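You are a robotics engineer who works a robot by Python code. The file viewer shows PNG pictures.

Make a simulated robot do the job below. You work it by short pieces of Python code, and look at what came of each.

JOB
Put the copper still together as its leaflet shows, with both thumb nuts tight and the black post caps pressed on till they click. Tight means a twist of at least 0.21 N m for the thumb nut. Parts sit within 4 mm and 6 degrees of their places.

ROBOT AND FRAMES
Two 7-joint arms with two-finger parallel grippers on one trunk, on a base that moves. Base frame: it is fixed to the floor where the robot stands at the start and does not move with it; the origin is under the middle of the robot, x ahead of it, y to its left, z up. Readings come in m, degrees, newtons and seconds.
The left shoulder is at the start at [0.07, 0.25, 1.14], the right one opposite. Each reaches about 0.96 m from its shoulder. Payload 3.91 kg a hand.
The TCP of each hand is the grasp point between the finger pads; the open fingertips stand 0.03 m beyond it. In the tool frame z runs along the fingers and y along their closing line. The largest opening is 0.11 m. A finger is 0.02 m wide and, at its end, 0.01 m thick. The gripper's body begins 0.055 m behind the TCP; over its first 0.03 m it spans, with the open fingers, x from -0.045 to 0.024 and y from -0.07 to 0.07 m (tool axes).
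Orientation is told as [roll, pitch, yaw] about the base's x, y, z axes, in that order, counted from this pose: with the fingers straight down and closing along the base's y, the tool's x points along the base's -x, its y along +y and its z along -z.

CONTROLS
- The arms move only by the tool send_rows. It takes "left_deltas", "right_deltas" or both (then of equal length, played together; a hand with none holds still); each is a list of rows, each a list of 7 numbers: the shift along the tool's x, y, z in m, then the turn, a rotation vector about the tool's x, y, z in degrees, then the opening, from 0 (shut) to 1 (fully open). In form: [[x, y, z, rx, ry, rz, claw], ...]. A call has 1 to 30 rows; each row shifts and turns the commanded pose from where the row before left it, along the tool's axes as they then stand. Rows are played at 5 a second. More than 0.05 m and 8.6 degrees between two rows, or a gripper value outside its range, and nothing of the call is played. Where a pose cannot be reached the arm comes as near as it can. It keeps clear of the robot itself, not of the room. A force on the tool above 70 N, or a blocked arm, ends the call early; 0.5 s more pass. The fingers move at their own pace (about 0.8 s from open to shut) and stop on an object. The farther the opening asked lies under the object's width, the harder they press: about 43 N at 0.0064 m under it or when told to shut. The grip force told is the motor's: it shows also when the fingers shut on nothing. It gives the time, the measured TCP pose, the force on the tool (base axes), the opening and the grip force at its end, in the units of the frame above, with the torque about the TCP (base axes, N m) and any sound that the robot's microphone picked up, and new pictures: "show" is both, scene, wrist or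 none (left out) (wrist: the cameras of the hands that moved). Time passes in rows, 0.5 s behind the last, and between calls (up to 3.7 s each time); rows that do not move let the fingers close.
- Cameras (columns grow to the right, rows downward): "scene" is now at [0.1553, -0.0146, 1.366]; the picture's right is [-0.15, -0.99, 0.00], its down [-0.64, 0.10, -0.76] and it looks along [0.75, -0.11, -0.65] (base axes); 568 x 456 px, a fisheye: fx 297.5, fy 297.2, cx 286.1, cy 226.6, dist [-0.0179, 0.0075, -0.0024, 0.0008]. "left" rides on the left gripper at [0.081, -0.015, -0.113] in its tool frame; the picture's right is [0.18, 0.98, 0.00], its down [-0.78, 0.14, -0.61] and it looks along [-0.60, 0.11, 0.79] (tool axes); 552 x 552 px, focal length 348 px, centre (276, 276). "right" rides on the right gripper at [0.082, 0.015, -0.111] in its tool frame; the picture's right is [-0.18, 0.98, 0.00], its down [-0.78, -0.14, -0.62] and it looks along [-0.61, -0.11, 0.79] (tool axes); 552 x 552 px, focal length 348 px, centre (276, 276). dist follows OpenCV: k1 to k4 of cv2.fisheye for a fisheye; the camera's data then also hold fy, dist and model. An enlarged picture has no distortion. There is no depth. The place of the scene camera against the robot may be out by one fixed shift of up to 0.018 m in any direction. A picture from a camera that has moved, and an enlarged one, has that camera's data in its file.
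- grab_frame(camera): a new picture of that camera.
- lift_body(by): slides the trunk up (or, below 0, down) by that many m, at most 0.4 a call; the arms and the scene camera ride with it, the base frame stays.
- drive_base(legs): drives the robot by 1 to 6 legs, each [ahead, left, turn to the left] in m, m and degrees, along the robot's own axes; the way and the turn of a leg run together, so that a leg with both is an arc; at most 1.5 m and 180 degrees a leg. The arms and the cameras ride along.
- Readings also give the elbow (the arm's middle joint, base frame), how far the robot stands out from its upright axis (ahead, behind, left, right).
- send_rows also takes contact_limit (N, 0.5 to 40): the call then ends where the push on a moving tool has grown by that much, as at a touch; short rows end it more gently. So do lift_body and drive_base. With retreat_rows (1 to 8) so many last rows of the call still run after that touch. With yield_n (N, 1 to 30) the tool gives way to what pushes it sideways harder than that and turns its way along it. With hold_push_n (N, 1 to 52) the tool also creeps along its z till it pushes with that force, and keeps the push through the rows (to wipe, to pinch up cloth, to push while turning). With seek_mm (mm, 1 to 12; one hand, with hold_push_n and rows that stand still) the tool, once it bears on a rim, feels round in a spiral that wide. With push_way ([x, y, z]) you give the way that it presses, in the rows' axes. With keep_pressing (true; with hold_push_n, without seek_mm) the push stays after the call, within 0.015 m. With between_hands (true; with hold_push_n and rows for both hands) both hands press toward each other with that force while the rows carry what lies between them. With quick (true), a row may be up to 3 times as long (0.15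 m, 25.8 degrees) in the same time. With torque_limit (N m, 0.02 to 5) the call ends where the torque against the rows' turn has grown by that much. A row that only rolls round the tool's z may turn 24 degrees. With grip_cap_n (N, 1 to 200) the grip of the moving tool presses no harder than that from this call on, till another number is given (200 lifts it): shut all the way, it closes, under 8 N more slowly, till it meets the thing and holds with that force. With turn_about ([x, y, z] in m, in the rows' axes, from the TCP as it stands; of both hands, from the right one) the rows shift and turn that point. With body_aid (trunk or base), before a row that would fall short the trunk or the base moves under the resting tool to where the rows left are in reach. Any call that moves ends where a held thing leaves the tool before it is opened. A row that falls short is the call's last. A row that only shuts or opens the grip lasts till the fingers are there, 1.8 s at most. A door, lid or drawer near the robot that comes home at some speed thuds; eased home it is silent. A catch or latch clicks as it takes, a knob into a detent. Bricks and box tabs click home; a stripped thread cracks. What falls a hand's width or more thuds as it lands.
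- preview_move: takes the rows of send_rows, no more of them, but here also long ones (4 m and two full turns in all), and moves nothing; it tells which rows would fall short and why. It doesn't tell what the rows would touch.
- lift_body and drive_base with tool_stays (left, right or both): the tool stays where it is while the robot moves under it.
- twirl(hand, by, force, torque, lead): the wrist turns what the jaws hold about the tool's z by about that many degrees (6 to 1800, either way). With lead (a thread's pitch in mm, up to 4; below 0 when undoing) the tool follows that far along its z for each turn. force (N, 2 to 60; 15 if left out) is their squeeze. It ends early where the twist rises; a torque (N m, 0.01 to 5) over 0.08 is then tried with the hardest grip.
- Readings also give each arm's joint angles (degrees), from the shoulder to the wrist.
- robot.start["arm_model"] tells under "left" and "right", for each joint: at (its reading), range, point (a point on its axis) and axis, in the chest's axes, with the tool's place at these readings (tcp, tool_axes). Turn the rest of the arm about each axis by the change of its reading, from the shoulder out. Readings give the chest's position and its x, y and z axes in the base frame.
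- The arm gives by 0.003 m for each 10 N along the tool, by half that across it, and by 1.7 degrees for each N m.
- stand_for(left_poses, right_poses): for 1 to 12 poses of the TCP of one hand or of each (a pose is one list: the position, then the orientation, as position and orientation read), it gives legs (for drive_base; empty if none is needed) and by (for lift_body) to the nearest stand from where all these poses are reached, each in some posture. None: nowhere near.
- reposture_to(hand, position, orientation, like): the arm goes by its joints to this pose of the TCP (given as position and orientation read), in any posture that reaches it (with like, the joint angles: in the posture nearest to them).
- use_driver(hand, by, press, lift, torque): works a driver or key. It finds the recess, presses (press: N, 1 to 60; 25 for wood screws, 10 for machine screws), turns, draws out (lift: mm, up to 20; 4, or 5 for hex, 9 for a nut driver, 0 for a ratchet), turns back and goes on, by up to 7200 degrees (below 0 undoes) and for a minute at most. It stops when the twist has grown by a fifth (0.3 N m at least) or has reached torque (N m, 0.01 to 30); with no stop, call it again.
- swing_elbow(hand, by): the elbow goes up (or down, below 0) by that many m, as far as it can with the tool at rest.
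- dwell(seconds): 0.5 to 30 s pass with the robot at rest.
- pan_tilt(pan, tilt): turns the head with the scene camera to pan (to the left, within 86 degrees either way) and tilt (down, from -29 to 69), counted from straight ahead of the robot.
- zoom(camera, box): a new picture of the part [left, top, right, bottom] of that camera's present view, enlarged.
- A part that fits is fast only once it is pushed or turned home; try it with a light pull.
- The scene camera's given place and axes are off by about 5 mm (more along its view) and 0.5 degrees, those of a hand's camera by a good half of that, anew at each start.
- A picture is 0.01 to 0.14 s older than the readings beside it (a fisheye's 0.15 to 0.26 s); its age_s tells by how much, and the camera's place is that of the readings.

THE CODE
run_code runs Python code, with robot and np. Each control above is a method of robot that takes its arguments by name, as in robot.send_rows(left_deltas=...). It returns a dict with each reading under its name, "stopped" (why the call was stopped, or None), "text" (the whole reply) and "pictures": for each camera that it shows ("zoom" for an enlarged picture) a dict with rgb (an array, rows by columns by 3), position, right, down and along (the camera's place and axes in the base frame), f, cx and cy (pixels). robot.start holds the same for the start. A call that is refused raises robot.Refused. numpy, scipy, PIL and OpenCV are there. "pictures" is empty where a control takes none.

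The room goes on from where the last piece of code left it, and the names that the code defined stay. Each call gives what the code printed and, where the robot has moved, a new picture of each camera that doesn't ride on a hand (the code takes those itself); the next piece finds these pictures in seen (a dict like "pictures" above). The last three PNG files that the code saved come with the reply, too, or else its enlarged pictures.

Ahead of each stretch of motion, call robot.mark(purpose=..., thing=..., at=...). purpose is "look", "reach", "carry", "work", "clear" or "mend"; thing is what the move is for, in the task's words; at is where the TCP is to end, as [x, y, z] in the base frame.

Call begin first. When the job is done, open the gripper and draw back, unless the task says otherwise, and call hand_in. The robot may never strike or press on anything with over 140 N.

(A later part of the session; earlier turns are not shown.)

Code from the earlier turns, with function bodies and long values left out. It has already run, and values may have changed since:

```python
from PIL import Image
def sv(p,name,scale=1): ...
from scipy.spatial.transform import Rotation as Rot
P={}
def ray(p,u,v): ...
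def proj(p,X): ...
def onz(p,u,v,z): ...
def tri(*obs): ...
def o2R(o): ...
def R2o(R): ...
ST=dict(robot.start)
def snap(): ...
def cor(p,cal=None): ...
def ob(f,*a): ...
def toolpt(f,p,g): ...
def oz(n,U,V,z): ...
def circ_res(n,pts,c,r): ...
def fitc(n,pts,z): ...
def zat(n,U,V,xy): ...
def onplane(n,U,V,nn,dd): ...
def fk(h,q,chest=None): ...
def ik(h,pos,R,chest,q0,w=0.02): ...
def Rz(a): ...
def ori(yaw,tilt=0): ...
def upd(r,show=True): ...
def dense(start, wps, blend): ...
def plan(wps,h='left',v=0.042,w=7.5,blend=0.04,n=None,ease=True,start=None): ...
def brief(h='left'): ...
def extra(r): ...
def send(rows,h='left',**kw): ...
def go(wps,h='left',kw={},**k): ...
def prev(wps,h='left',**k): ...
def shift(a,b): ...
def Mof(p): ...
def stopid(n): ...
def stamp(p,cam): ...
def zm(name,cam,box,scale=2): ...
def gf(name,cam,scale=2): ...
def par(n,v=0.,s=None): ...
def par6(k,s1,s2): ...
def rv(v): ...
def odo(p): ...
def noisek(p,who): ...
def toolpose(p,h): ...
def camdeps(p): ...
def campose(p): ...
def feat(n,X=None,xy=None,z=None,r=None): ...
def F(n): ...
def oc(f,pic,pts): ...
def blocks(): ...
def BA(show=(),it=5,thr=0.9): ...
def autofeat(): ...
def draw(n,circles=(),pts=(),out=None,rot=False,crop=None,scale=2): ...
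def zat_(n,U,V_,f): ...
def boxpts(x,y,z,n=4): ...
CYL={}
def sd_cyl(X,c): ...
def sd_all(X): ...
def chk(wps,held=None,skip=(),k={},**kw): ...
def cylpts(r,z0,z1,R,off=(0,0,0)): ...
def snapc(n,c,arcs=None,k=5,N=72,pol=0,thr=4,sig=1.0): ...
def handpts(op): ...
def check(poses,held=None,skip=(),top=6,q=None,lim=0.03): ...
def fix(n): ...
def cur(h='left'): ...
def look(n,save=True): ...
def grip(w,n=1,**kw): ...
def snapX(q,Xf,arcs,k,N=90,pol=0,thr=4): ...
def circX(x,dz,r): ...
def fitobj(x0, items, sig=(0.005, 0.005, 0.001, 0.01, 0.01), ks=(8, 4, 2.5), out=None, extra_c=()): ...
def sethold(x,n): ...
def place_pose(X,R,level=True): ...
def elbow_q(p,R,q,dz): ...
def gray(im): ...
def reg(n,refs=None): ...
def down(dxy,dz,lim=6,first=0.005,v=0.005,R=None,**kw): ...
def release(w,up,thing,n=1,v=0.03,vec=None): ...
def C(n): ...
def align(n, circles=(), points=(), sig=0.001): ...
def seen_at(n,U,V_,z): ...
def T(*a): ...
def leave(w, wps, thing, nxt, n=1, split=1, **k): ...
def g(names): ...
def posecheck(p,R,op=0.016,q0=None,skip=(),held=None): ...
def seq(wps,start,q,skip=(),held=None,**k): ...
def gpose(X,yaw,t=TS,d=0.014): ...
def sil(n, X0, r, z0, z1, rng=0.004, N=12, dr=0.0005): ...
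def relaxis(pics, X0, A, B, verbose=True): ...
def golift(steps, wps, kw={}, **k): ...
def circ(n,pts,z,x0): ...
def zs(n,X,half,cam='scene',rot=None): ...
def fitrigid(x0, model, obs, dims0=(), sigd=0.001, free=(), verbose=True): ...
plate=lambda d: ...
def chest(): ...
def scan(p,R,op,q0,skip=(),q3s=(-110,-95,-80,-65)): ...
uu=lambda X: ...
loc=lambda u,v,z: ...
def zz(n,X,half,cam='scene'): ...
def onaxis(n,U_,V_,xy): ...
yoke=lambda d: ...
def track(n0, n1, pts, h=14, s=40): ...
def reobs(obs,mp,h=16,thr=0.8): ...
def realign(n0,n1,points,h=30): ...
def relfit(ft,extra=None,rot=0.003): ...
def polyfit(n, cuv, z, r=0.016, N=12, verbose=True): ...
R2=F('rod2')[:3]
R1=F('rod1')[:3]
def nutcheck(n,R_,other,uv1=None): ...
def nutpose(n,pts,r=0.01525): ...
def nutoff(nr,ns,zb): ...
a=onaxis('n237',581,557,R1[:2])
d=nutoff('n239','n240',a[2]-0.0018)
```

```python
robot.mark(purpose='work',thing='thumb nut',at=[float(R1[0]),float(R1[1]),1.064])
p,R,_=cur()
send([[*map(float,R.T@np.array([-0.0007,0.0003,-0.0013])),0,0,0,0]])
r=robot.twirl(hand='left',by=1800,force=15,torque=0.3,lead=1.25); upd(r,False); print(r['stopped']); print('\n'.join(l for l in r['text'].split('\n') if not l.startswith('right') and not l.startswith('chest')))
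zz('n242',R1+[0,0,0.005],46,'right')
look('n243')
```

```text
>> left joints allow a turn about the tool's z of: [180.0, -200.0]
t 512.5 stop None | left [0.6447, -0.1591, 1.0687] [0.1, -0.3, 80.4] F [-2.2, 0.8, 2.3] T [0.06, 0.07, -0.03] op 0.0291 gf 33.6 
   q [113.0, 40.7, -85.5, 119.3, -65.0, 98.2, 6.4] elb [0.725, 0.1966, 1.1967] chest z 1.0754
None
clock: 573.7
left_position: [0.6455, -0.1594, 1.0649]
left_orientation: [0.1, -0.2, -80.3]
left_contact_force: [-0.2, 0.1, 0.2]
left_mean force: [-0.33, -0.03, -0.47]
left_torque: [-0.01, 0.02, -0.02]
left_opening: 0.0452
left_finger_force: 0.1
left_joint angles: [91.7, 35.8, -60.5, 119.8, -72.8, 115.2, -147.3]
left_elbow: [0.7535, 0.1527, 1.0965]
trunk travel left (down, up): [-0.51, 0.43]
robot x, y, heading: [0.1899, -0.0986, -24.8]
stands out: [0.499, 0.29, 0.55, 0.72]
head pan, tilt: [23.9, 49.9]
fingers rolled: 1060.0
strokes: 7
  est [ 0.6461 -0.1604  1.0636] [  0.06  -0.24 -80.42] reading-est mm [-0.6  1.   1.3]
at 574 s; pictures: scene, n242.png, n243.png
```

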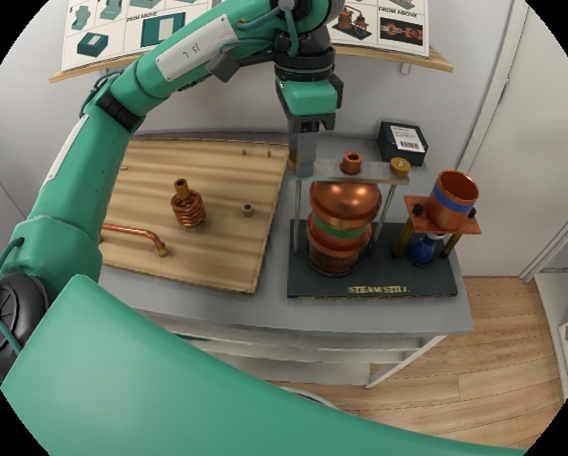

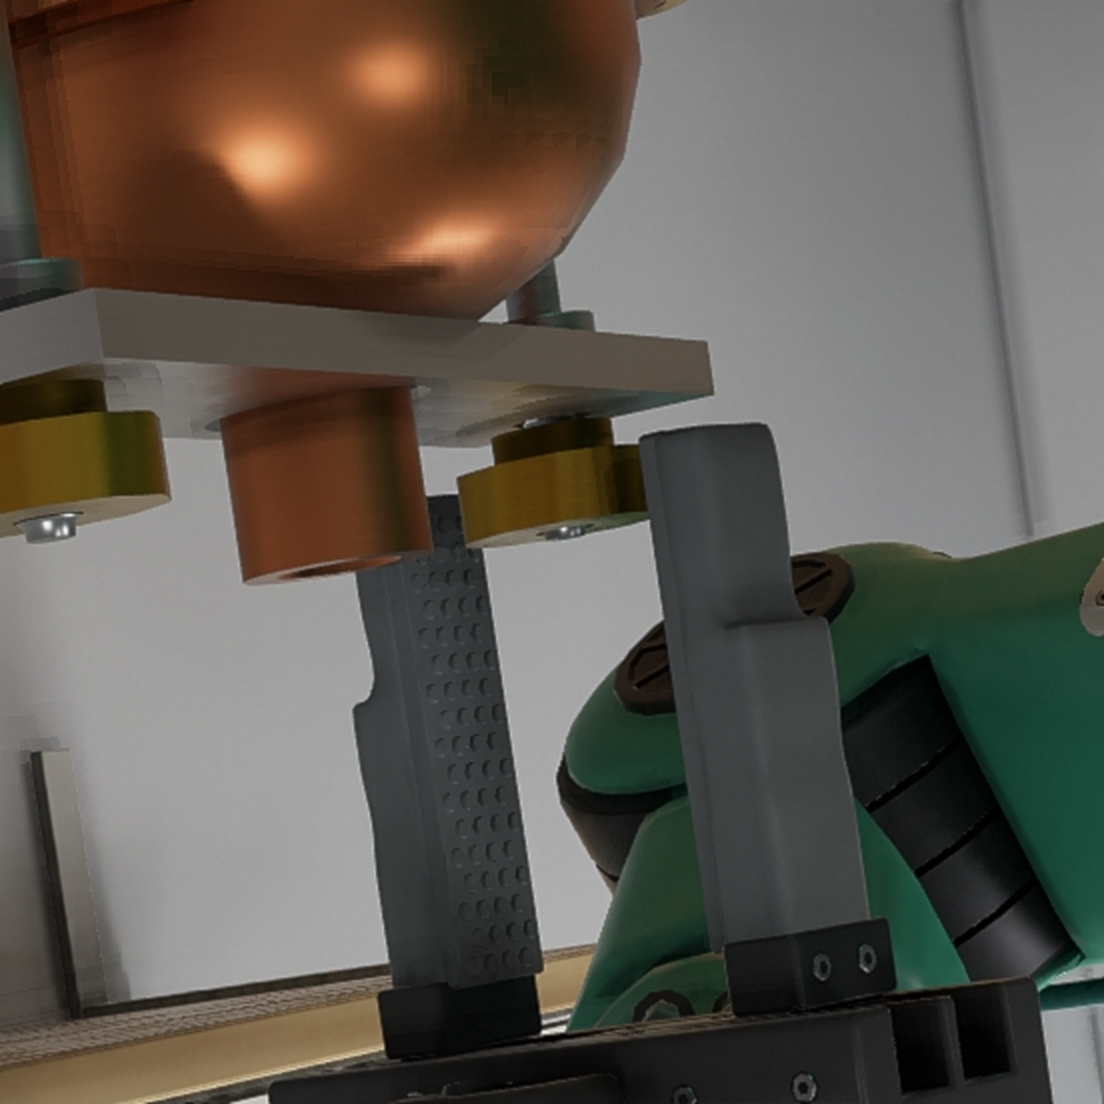

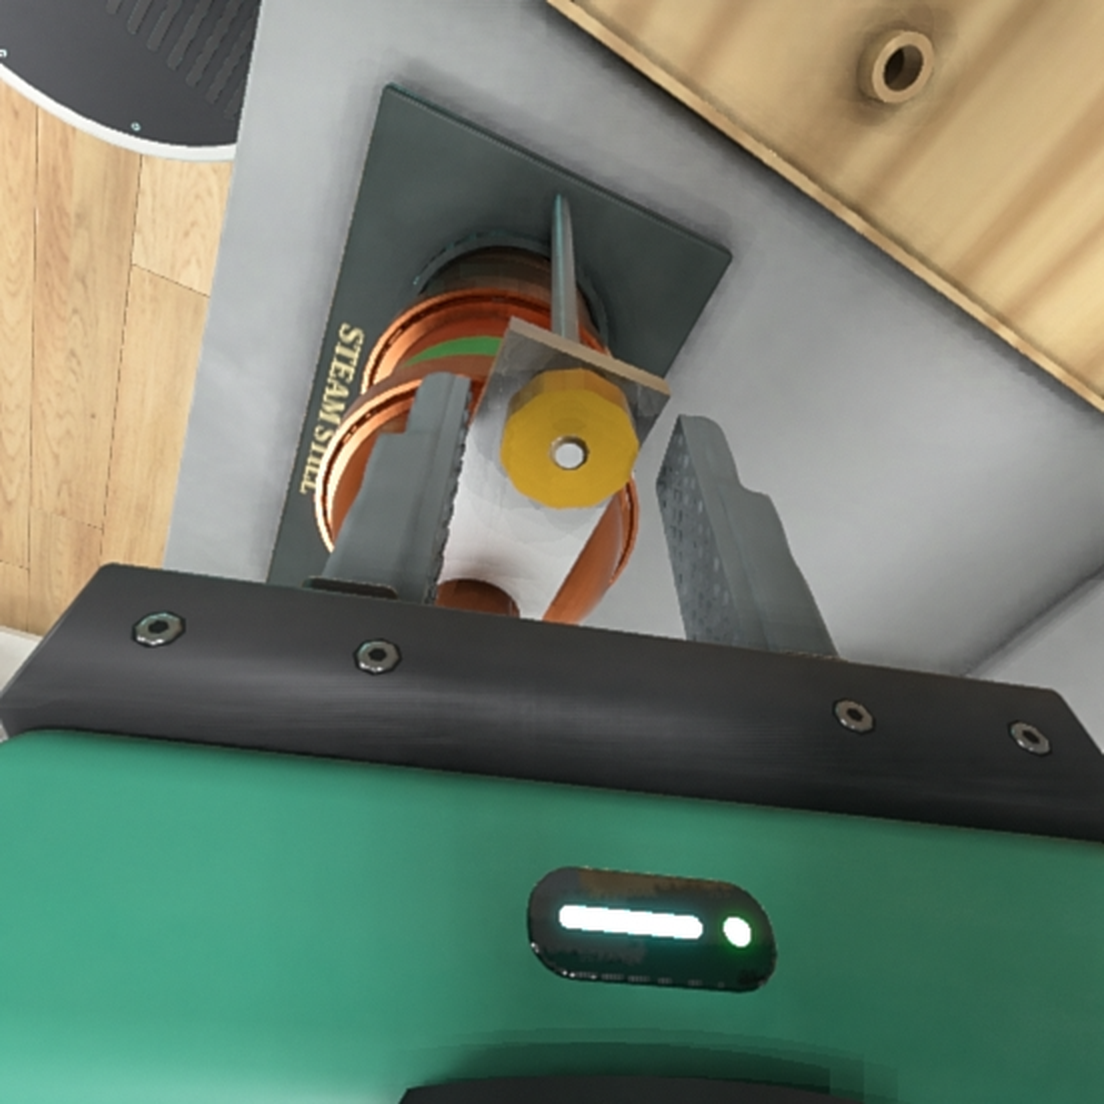

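```python
r=robot.twirl(hand='left',by=900,force=15,torque=0.3,lead=1.25); upd(r,False); print(r['stopped']); print('\n'.join(l for l in r['text'].split('\n') if not l.startswith('right') and not l.startswith('chest')))
zz('n244',(R1+R2)/2+[0,0,-0.005],50,'right')
look('n245')
```

```text
None
clock: 638.6
left_position: [0.6461, -0.1602, 1.0676]
left_orientation: [-0.5, -1.2, -81.1]
left_contact_force: [-0.6, -0.9, 0.2]
left_mean force: [0.16, -0.57, 0.08]
left_torque: [-0.01, -0.01, 0.02]
left_opening: 0.0451
left_finger_force: 0.0
left_joint angles: [91.4, 36.0, -59.3, 119.6, -72.5, 115.1, -148.2]
left_elbow: [0.7564, 0.1572, 1.0885]
trunk travel left (down, up): [-0.509, 0.431]
robot x, y, heading: [0.1898, -0.0986, -24.8]
stands out: [0.499, 0.29, 0.552, 0.72]
head pan, tilt: [23.9, 49.9]
fingers rolled: 900.0
strokes: 6
  est [ 0.6475 -0.1602  1.0651] [ -0.53  -1.14 -81.1 ] reading-est mm [-1.4 -0.   2.5]
at 639 s; pictures: scene, n244.png, n245.png
```

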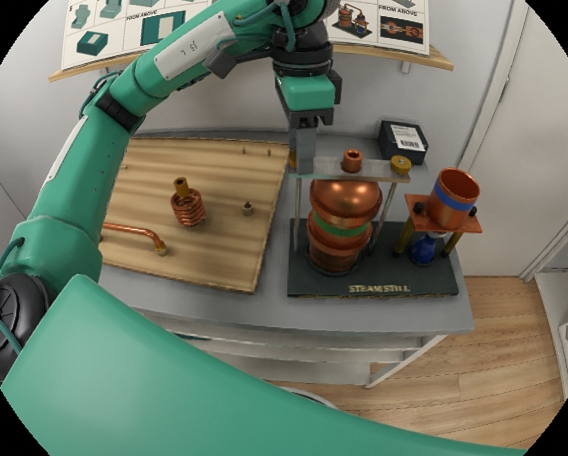

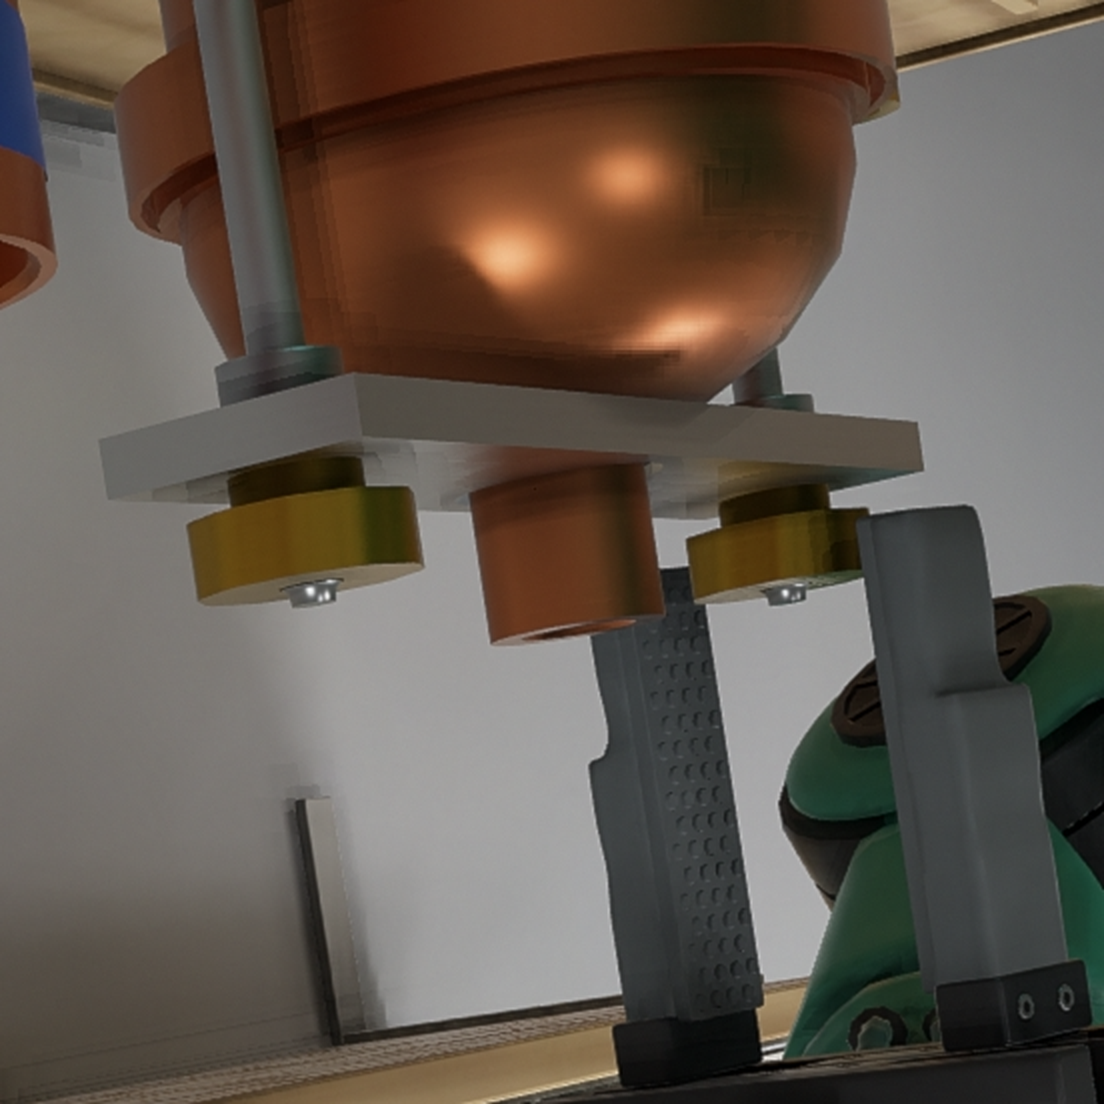

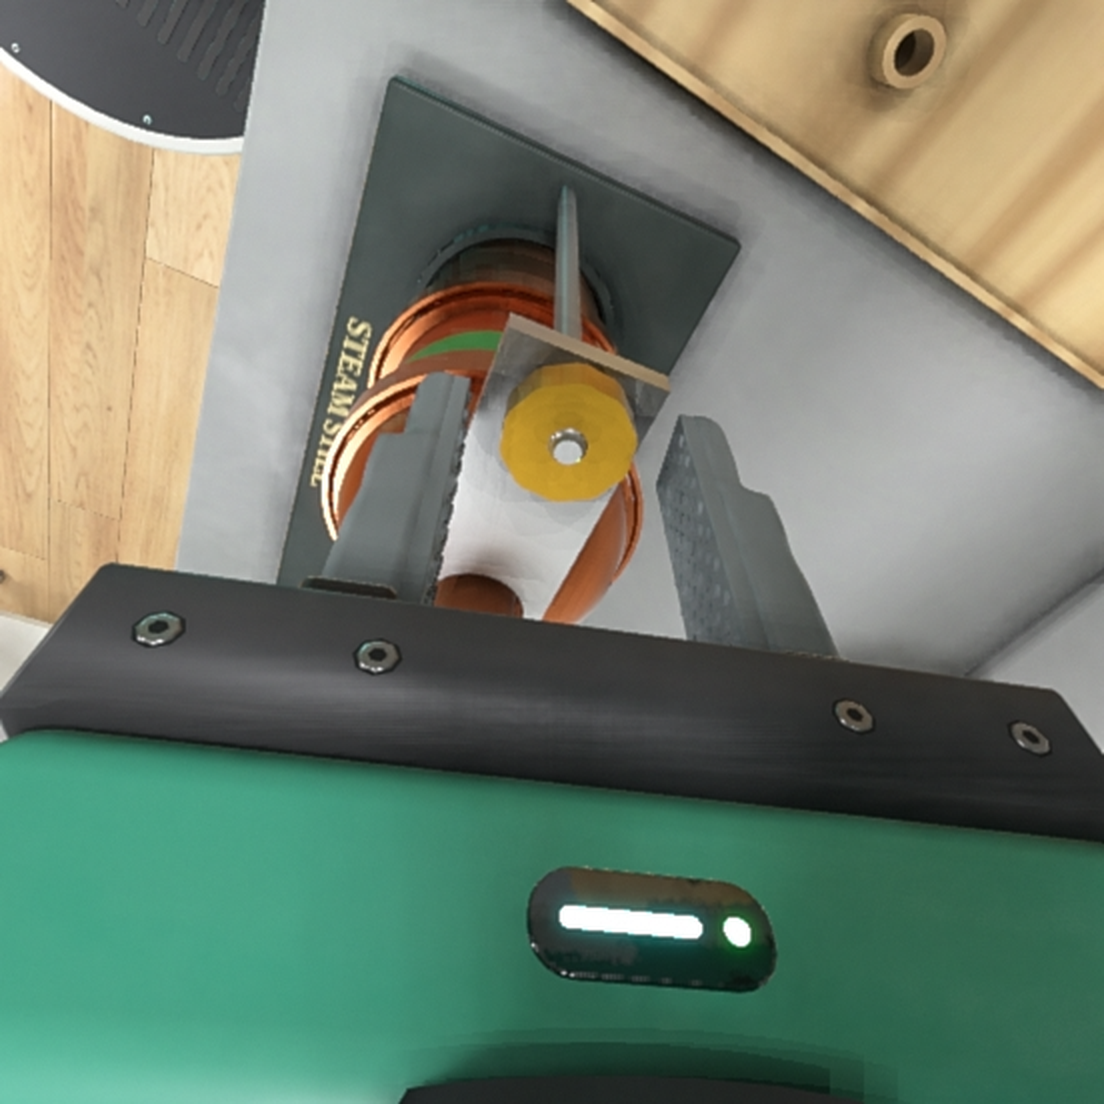

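```python
zz('n246',R1+[0,0,0.005],46,'right')
zz('n247',R1+[0,0,-0.005],46,'left')
A=Image.open('n242.png').crop((400,340,800,620)).resize((1200,840),Image.LANCZOS); B=Image.open('n246.png').crop((400,340,800,620)).resize((1200,840),Image.LANCZOS)
im=Image.new('RGB',(1200,1680)); im.paste(A,(0,0)); im.paste(B,(0,840)); im.resize((900,1260)).save('cmp.png')
print([k for k in r.keys()])
```

```text
['stopped', 'text', 'clock', 'left_position', 'left_orientation', 'left_contact_force', 'left_mean force', 'left_torque', 'left_opening', 'left_finger_force', 'left_joint angles', 'left_elbow', 'right_position', 'right_orientation', 'right_contact_force', 'right_mean force', 'right_torque', 'right_opening', 'right_finger_force', 'right_joint angles', 'right_elbow', 'trunk travel left (down, up)', 'robot x, y, heading', 'stands out', 'chest position', 'chest axes', 'head pan, tilt', 'fingers rolled', 'strokes', 'pictures']
at 639 s; pictures: n246.png, n247.png, cmp.png
```

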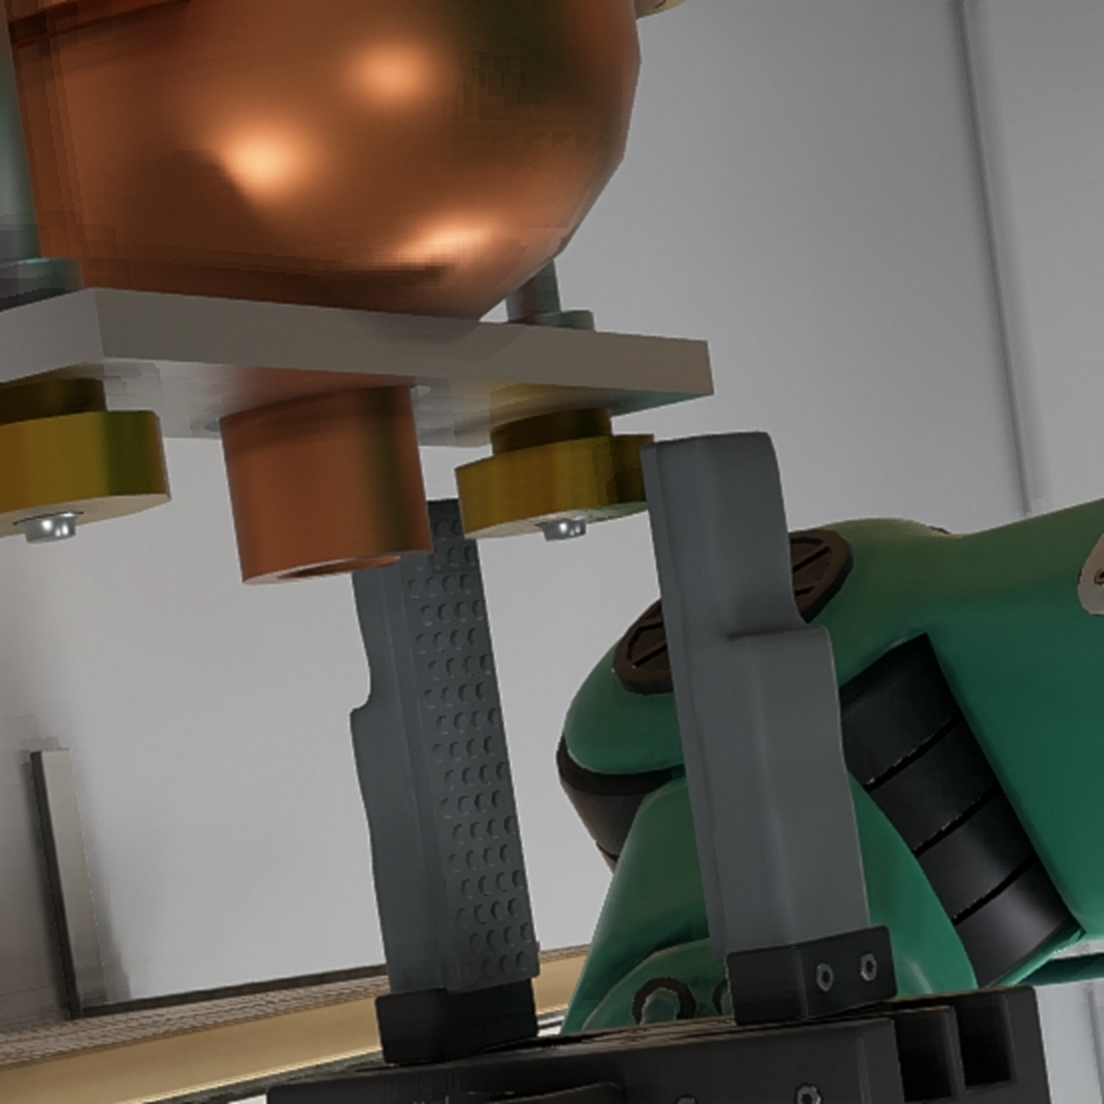

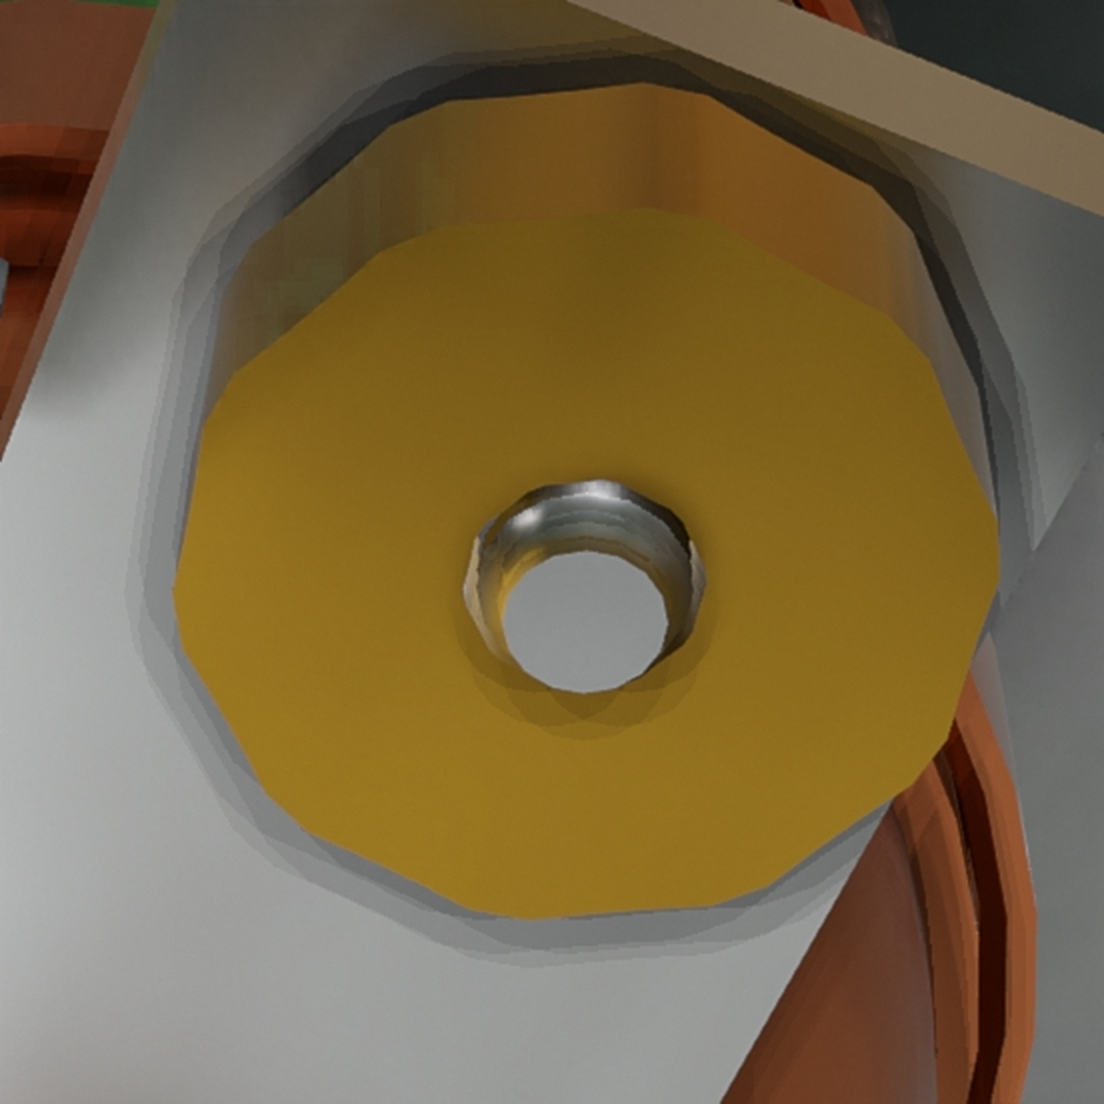

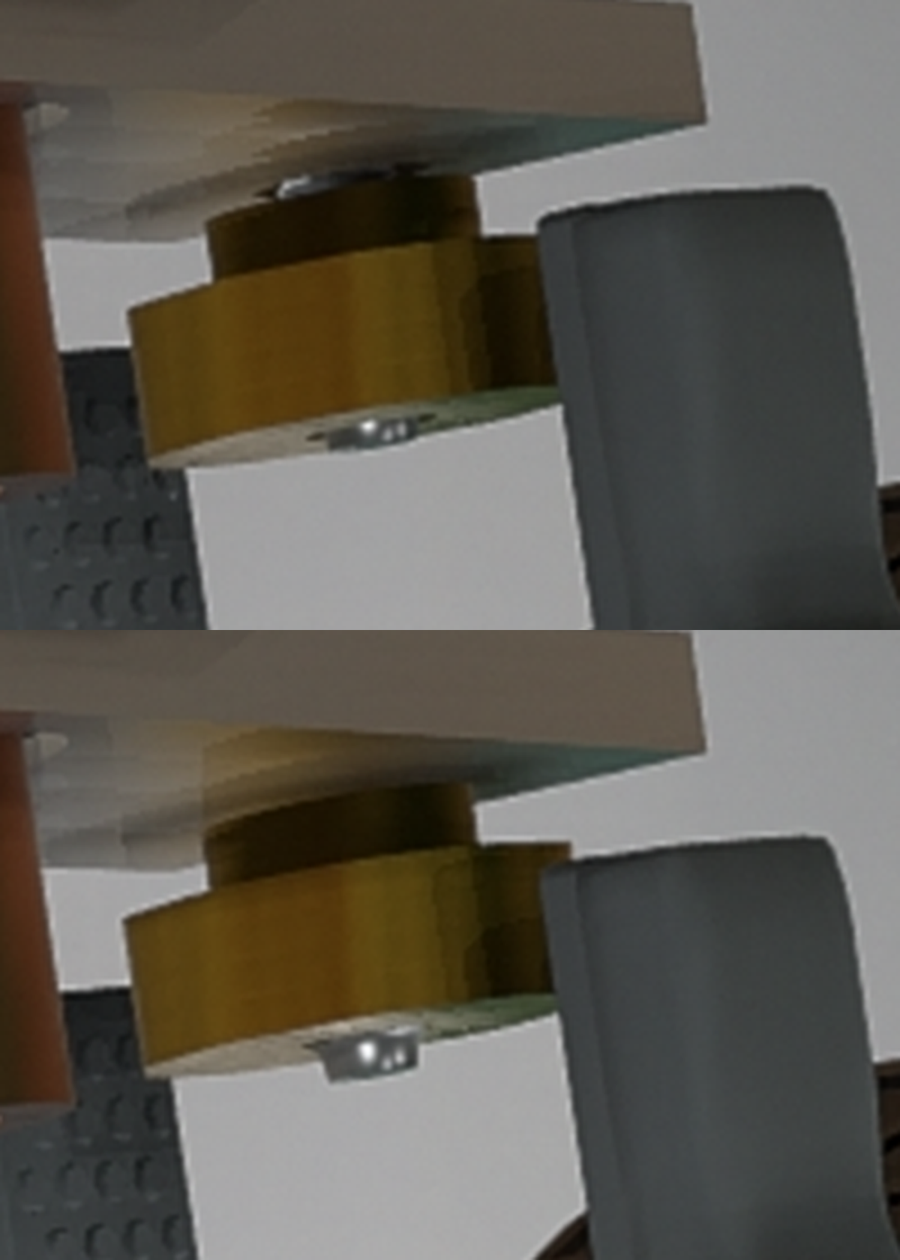

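```python
tv6=[(650,208),(719,219),(889,316),(930,362),(997,520),(999,580),(949,738),(914,783),(773,883),(714,904),(534,919),(470,908),(306,831),(264,791),(182,647),(173,590),(204,424),(236,373),(384,251),(448,226)]
nT=nutpose('n247',tv6)
t,Re=toolpose(P['n247'],'left'); Wn=t+Re@nT; print(Wn,t, 'd',((Wn-t)*1e3).round(1))
X=np.array([oz('n247',u,v,Wn[2]) for u,v in tv6]); print(np.sort(np.degrees(np.arctan2(X[:,1]-Wn[1],X[:,0]-Wn[0]))%36).round(0))
```

```text
nut top in tool [ 0.9  -0.13 23.7 ]
[ 0.6471 -0.1598  1.0414] [ 0.6475 -0.1602  1.0651] d [ -0.4   0.4 -23.7]
[21. 21. 21. 21. 21. 21. 21. 21. 21. 21. 30. 30. 30. 30. 30. 30. 30. 30. 31. 31.]
at 639 s; pictures: none, as the robot has not moved
```

```python
robot.mark(purpose='mend',thing='thumb nut',at=[0.6455,-0.1595,1.0615])
o=0.045/0.11
send([[0.0002,0,0.001,0,0,-8.5,o],[0.0002,0,0.001,0,0,-10.5,o],[0.0002,0,0.001,0,0,-10,o],[0,0,0.001,0,0,-5.6,o]])
look('n248',False)
zz('n249',R1+[0,0,-0.005],50,'left')
zz('n250',R1+[0,0,0.005],46,'right')
```

```text
>> left joints allow a turn about the tool's z of: [50.0, -320.0]
t 639.9 stop None | left [0.6471, -0.1603, 1.0645] [-1.0, -0.6, -46.3] F [-0.8, 0.8, -0.1] T [-0.02, -0.01, -0.02] op 0.0451 gf 0.0 
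   q [106.3, 40.8, -77.9, 119.8, -67.7, 101.8, -118.5] elb [0.7361, 0.1924, 1.1679] chest z 1.0725
  est [ 0.6473 -0.1609  1.0632] [ -0.94  -0.56 -46.38] reading-est mm [-0.2  0.6  1.3]
at 640 s; pictures: scene, n249.png, n250.png
```

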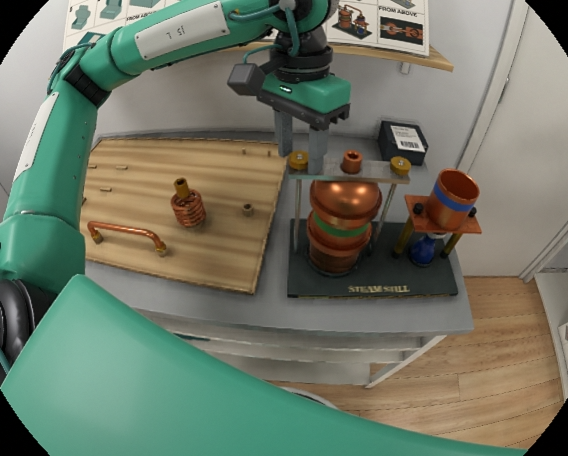

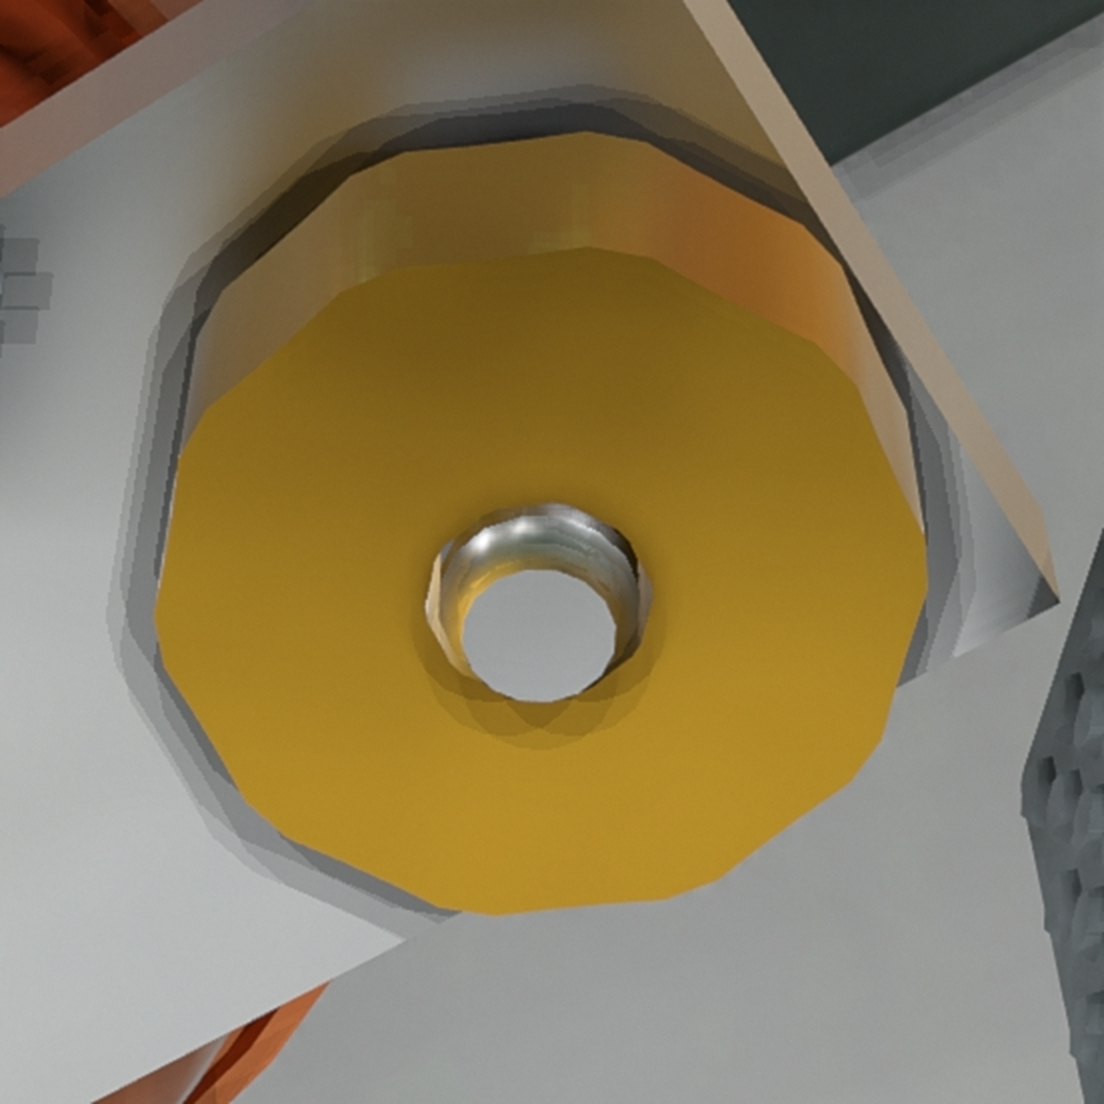

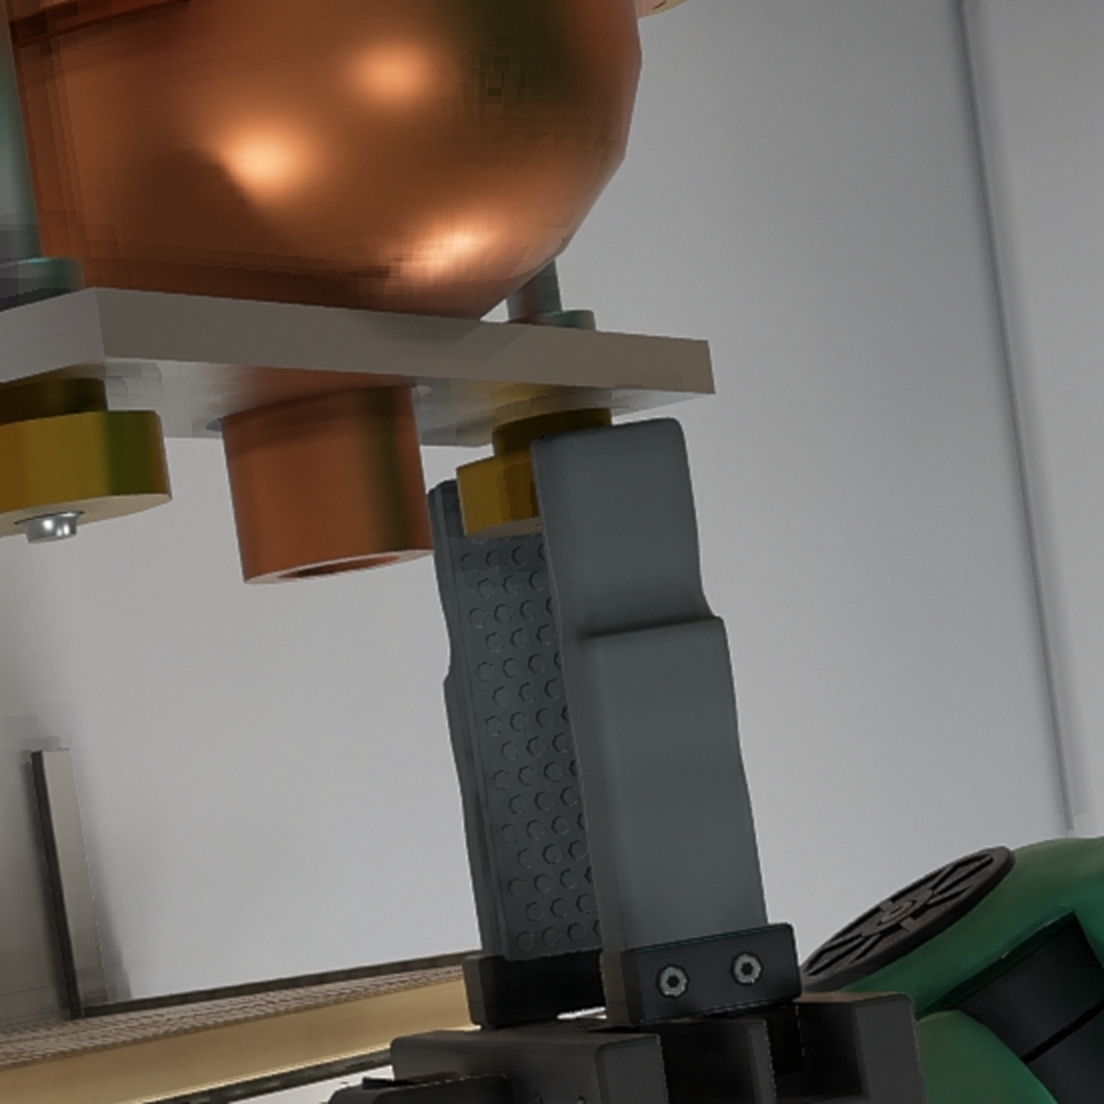

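```python
tv7=[(586,247),(650,257),(816,346),(856,387),(925,534),(927,590),(881,738),(850,781),(720,878),(665,898),(497,915),(437,906),(284,835),(244,798),(163,664),(154,610),(180,455),(207,410),(340,292),(400,267)]
nT=nutpose('n249',tv7)
t,Re=toolpose(P['n249'],'left'); Wn=t+Re@nT; print('d',((Wn-t)*1e3).round(1))
tgt=Wn+[0,0,0.0192]; Rt=ori(-46.5)
dp=Re.T@(tgt-t); dr=np.degrees(Rot.from_matrix(Re.T@Rt).as_rotvec()); print(dp*1e3,dr)
send([[*map(float,dp*0.85),*map(float,dr),0.038/0.11],[0,0,0,0,0,0,0.036/0.11],[0,0,0,0,0,0,0]],grip_cap_n=45)
look('n251',False)
zz('n252',R1+[0,0,-0.005],60,'left')
```

```text
nut top in tool [ 1.44 -0.19 20.34]
d [ -1.2   0.5 -20.3]
[ 1.2477 -0.5033  1.1414] [-0.9443  0.5611  0.1171]
   >> left joints allow a turn about the tool's z of: [50.0, -320.0]
t 640.8 stop None | left [0.6448, -0.1591, 1.0628] [-0.1, -0.1, -46.6] F [-2.4, 1.8, 0.4] T [0.09, 0.01, -0.06] op 0.0279 gf 42.8 
   q [106.4, 40.5, -78.1, 120.0, -67.6, 102.4, -118.3] elb [0.7364, 0.1934, 1.1664] chest z 1.0725
  est [ 0.6445 -0.1589  1.0606] [ -0.13  -0.11 -46.73] reading-est mm [ 0.3 -0.2  2.2]
at 641 s; pictures: scene, n252.png
```

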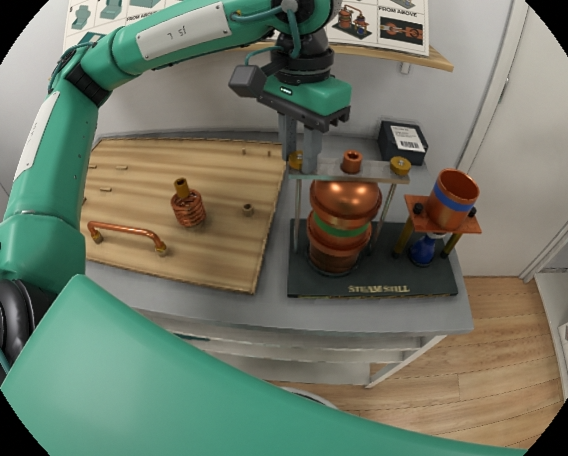

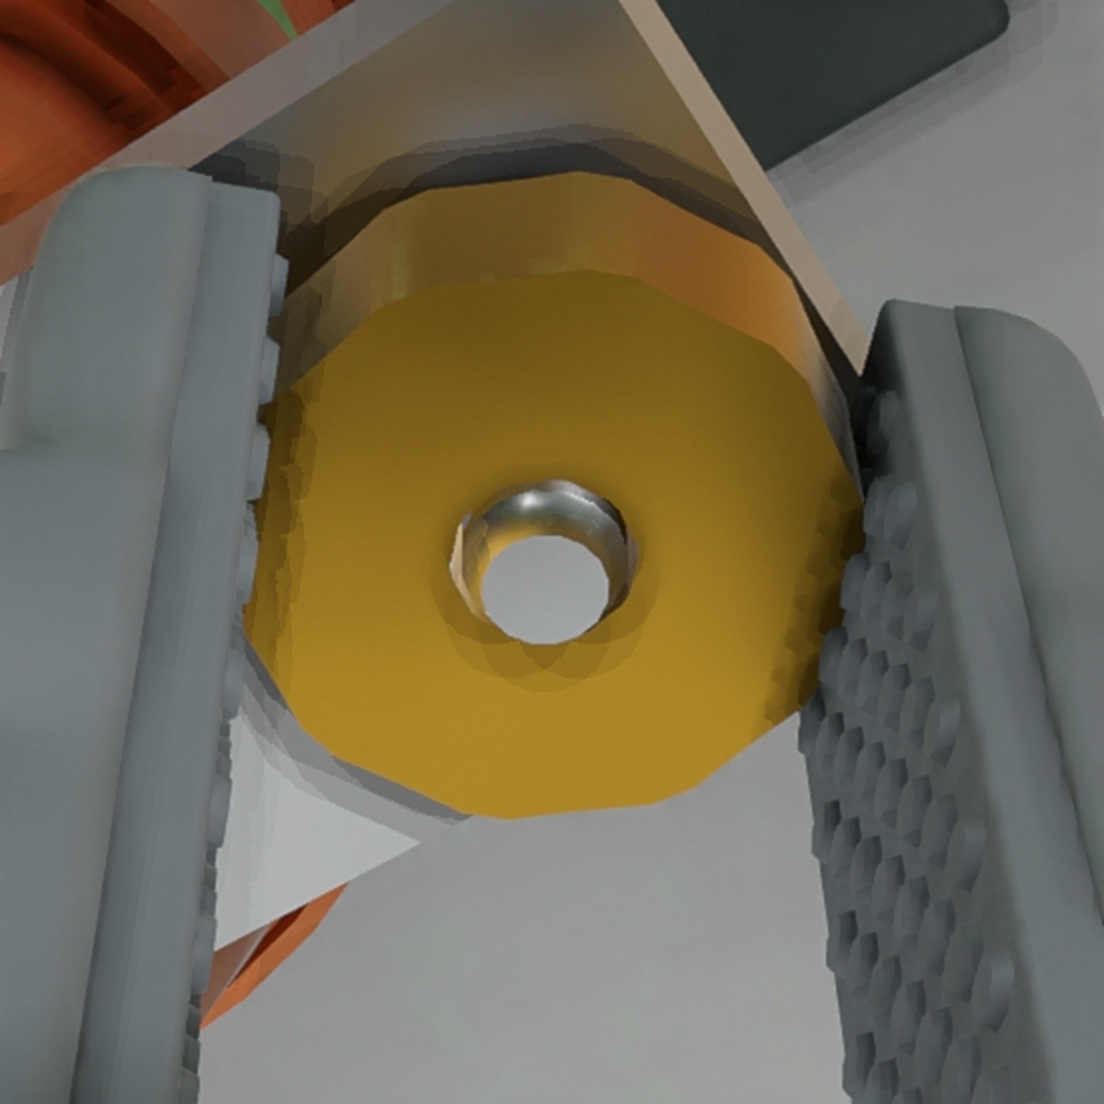

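```python
robot.mark(purpose='work',thing='thumb nut',at=[0.645,-0.159,1.062])
r=send([[0,0,0,0,0,0.7,0]]*30,torque_limit=0.36)
print('\n'.join(l for l in r['text'].split('\n') if not l.startswith('right') and not l.startswith('chest')))
look('n253',False)
zz('n254',R1+[0,0,-0.005],60,'left')
```

```text
>> left joints allow a turn about the tool's z of: [40.0, -330.0]
   >> stopped in row 16 (left hand): the torque grew by the amount asked; the commanded pose is now the measured one
t 645.1 stop stopped in row 16 (left hand): the torque grew by the amount asked; the commanded pose is now the measured one | left [0.645, -0.1591, 1.0627] [-0.1, -0.2, -56.1] F [1.7, 2.4, 0.5] T [0.0, 0.04, 0.01] op 0.0269 gf 42.7 
   q [106.5, 40.5, -78.4, 120.3, -67.8, 102.1, -127.8] elb [0.7377, 0.1927, 1.1689] chest z 1.0738
clock: 645.1
left_position: [0.645, -0.1591, 1.0627]
left_orientation: [-0.1, -0.2, -56.1]
left_contact_force: [1.7, 2.4, 0.5]
left_torque: [0.0, 0.04, 0.01]
left_opening: 0.0269
left_finger_force: 42.7
left_joint angles: [106.5, 40.5, -78.4, 120.3, -67.8, 102.1, -127.8]
left_elbow: [0.7377, 0.1927, 1.1689]
left joints allow a turn about the tool's z of: [40.0, -330.0]
trunk travel left (down, up): [-0.511, 0.429]
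robot x, y, heading: [0.1898, -0.0986, -24.8]
stands out: [0.499, 0.29, 0.569, 0.719]
head pan, tilt: [23.9, 49.9]
stopped in row 16 (left hand): the torque grew by the amount asked; the commanded pose is now the measured one
  est [ 0.6457 -0.1591  1.0601] [ -0.14  -0.2  -56.39] reading-est mm [-0.7 -0.   2.6]
at 645 s; pictures: scene, n254.png
```

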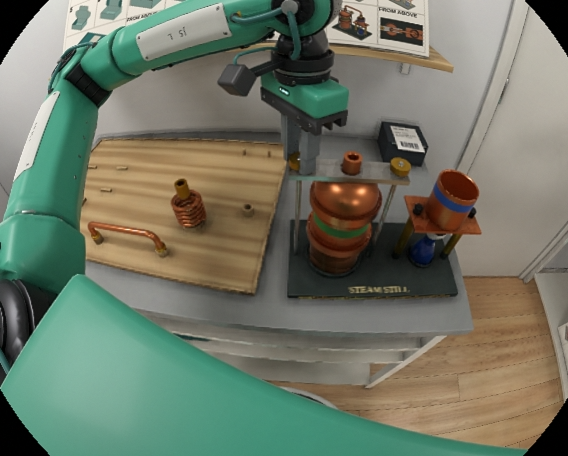

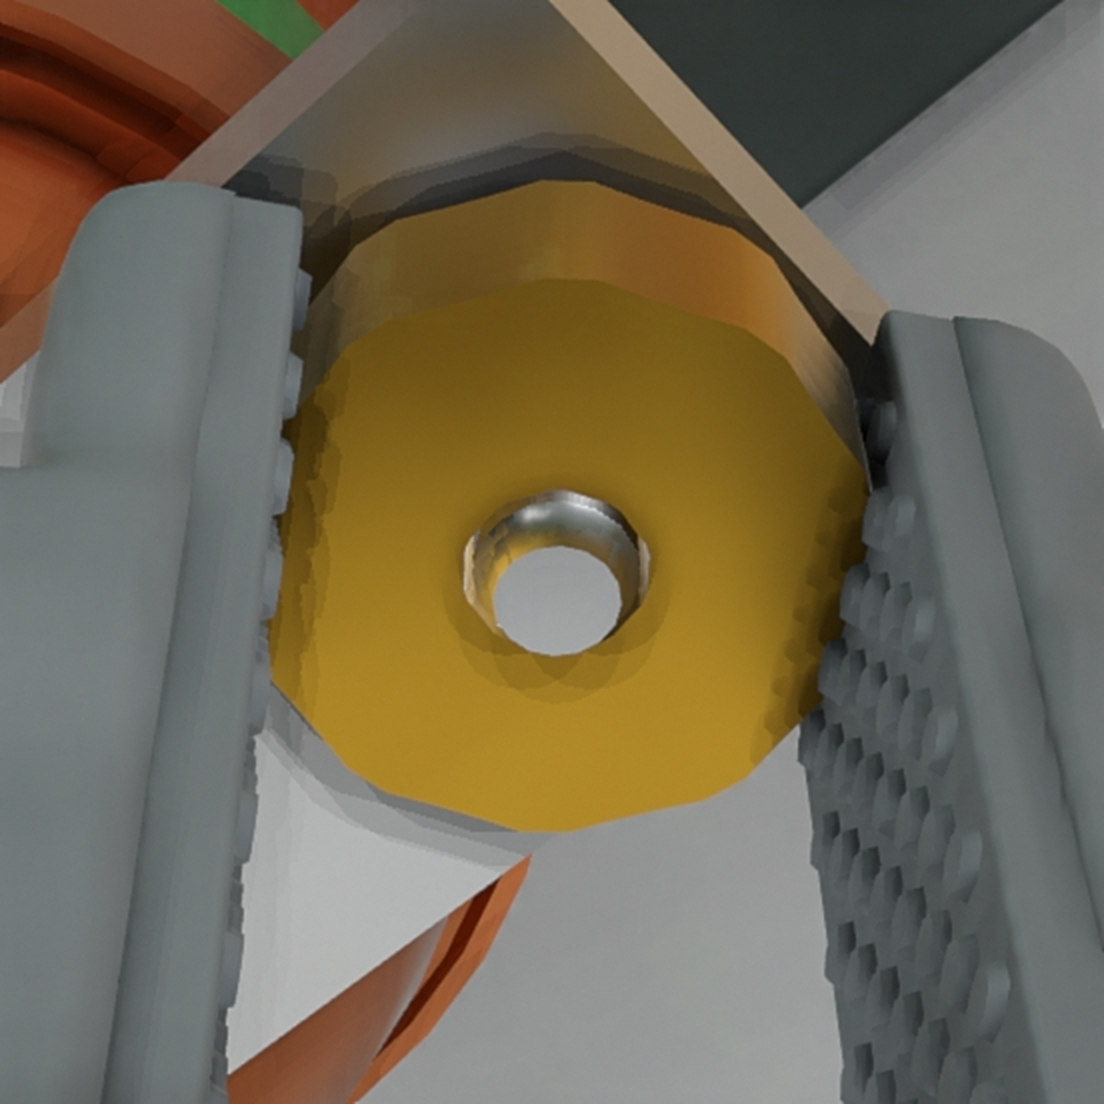

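```python
for n,tv_ in (('n252',[(580,269),(636,279),(778,349),(808,384),(693,788),(650,804),(511,819),(462,813),(383,307),(430,287)]),('n254',[(543,278),(597,281),(747,329),(787,360),(749,776),(707,798),(570,830),(521,830),(385,790),(345,767),(348,344),(391,319)])):
    nT=nutpose(n,tv_); t,Re=toolpose(P[n],'left'); Wn=t+Re@nT
    X=np.array([oz(n,u,v,Wn[2]) for u,v in tv_]); print(np.sort(np.degrees(np.arctan2(X[:,1]-Wn[1],X[:,0]-Wn[0]))%36).round(1))
```

```text
nut top in tool [-0.88  0.05 18.9 ]
[20.3 20.5 21.  21.1 21.1 29.1 29.1 29.9 30.4 30.7]
  nut top in tool [-0.73  0.04 18.84]
[19.7 20.  20.  20.1 20.4 20.7 28.8 28.9 29.  29.2 29.7 29.9]
at 645 s; pictures: none, as the robot has not moved
```

```python
release(0.042,0.04,'thumb nut',vec=[0.002,0.004,0.042],v=0.035)
CYL['nutB']=[*R1[:2],0.0157,1.027,1.043]
KS=np.array([0.734,0.062,0.925])
W=[(np.array([0.665,-0.10,1.108]),ori(-45),0.042),(np.array([0.73,0.055,1.03]),ori(-12),0.042),(np.r_[KS[:2],0.975],ori(-10),0.042)]
p,R,_=cur()
rows,poses,qq=seq(W,(p,R,0.042),ST['left_joint angles'],blend=0.04)
print(robot.preview_move(left_deltas=rows[:30])['text'])
robot.mark(purpose='reach',thing='coil',at=[0.734,0.062,0.935])
go(W,blend=0.04)
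look('k201')
zz('k202',KS-[0,0,0.025],100,'left')
```

```text
>> left joints allow a turn about the tool's z of: [40.0, -340.0]
t 646.7 stop None | left [0.6471, -0.1542, 1.1055] [-0.1, -0.1, -56.1] F [0.2, 0.1, -0.1] T [0.0, -0.01, -0.02] op 0.0417 gf 0.1 
   q [112.2, 40.5, -79.1, 116.9, -62.9, 103.8, -129.9] elb [0.7284, 0.1951, 1.1994] chest z 1.0749
  clear: [(('finger', 'coilS'), 20, 8), (('finger', 'rod1'), 29, 0), (('finger', 'nutB'), 32, 0)] ik err 0.0 q [ 103.   78.  -89.  126.  -80.  100. -117.] elb [0.61 0.41 1.1 ]
     n 9 min [ 103.   43.  -89.  117.  -80.  100. -129.] max [ 113.   78.  -80.  126.  -63.  106. -117.]
every row is in reach
   >> left joints allow a turn about the tool's z of: [50.0, -280.0]
t 649.6 stop None | left [0.7348, 0.0612, 0.9744] [-0.1, -0.1, -10.1] F [-0.1, -0.1, -0.2] T [-0.02, 0.0, 0.02] op 0.0417 gf 0.0 
   q [101.9, 78.2, -87.4, 126.2, -79.6, 99.8, -116.2] elb [0.6135, 0.4064, 1.0983] chest z 1.0747
   err mm [ 0.8 -0.8 -0.6] deg [-0.12 -0.08 -0.1 ] 9 rows
  est [0.736  0.0606 0.9727] [ -0.15   0.05 -10.18] reading-est mm [-1.2  0.6  1.7]
at 650 s; pictures: scene, k201.png, k202.png
```

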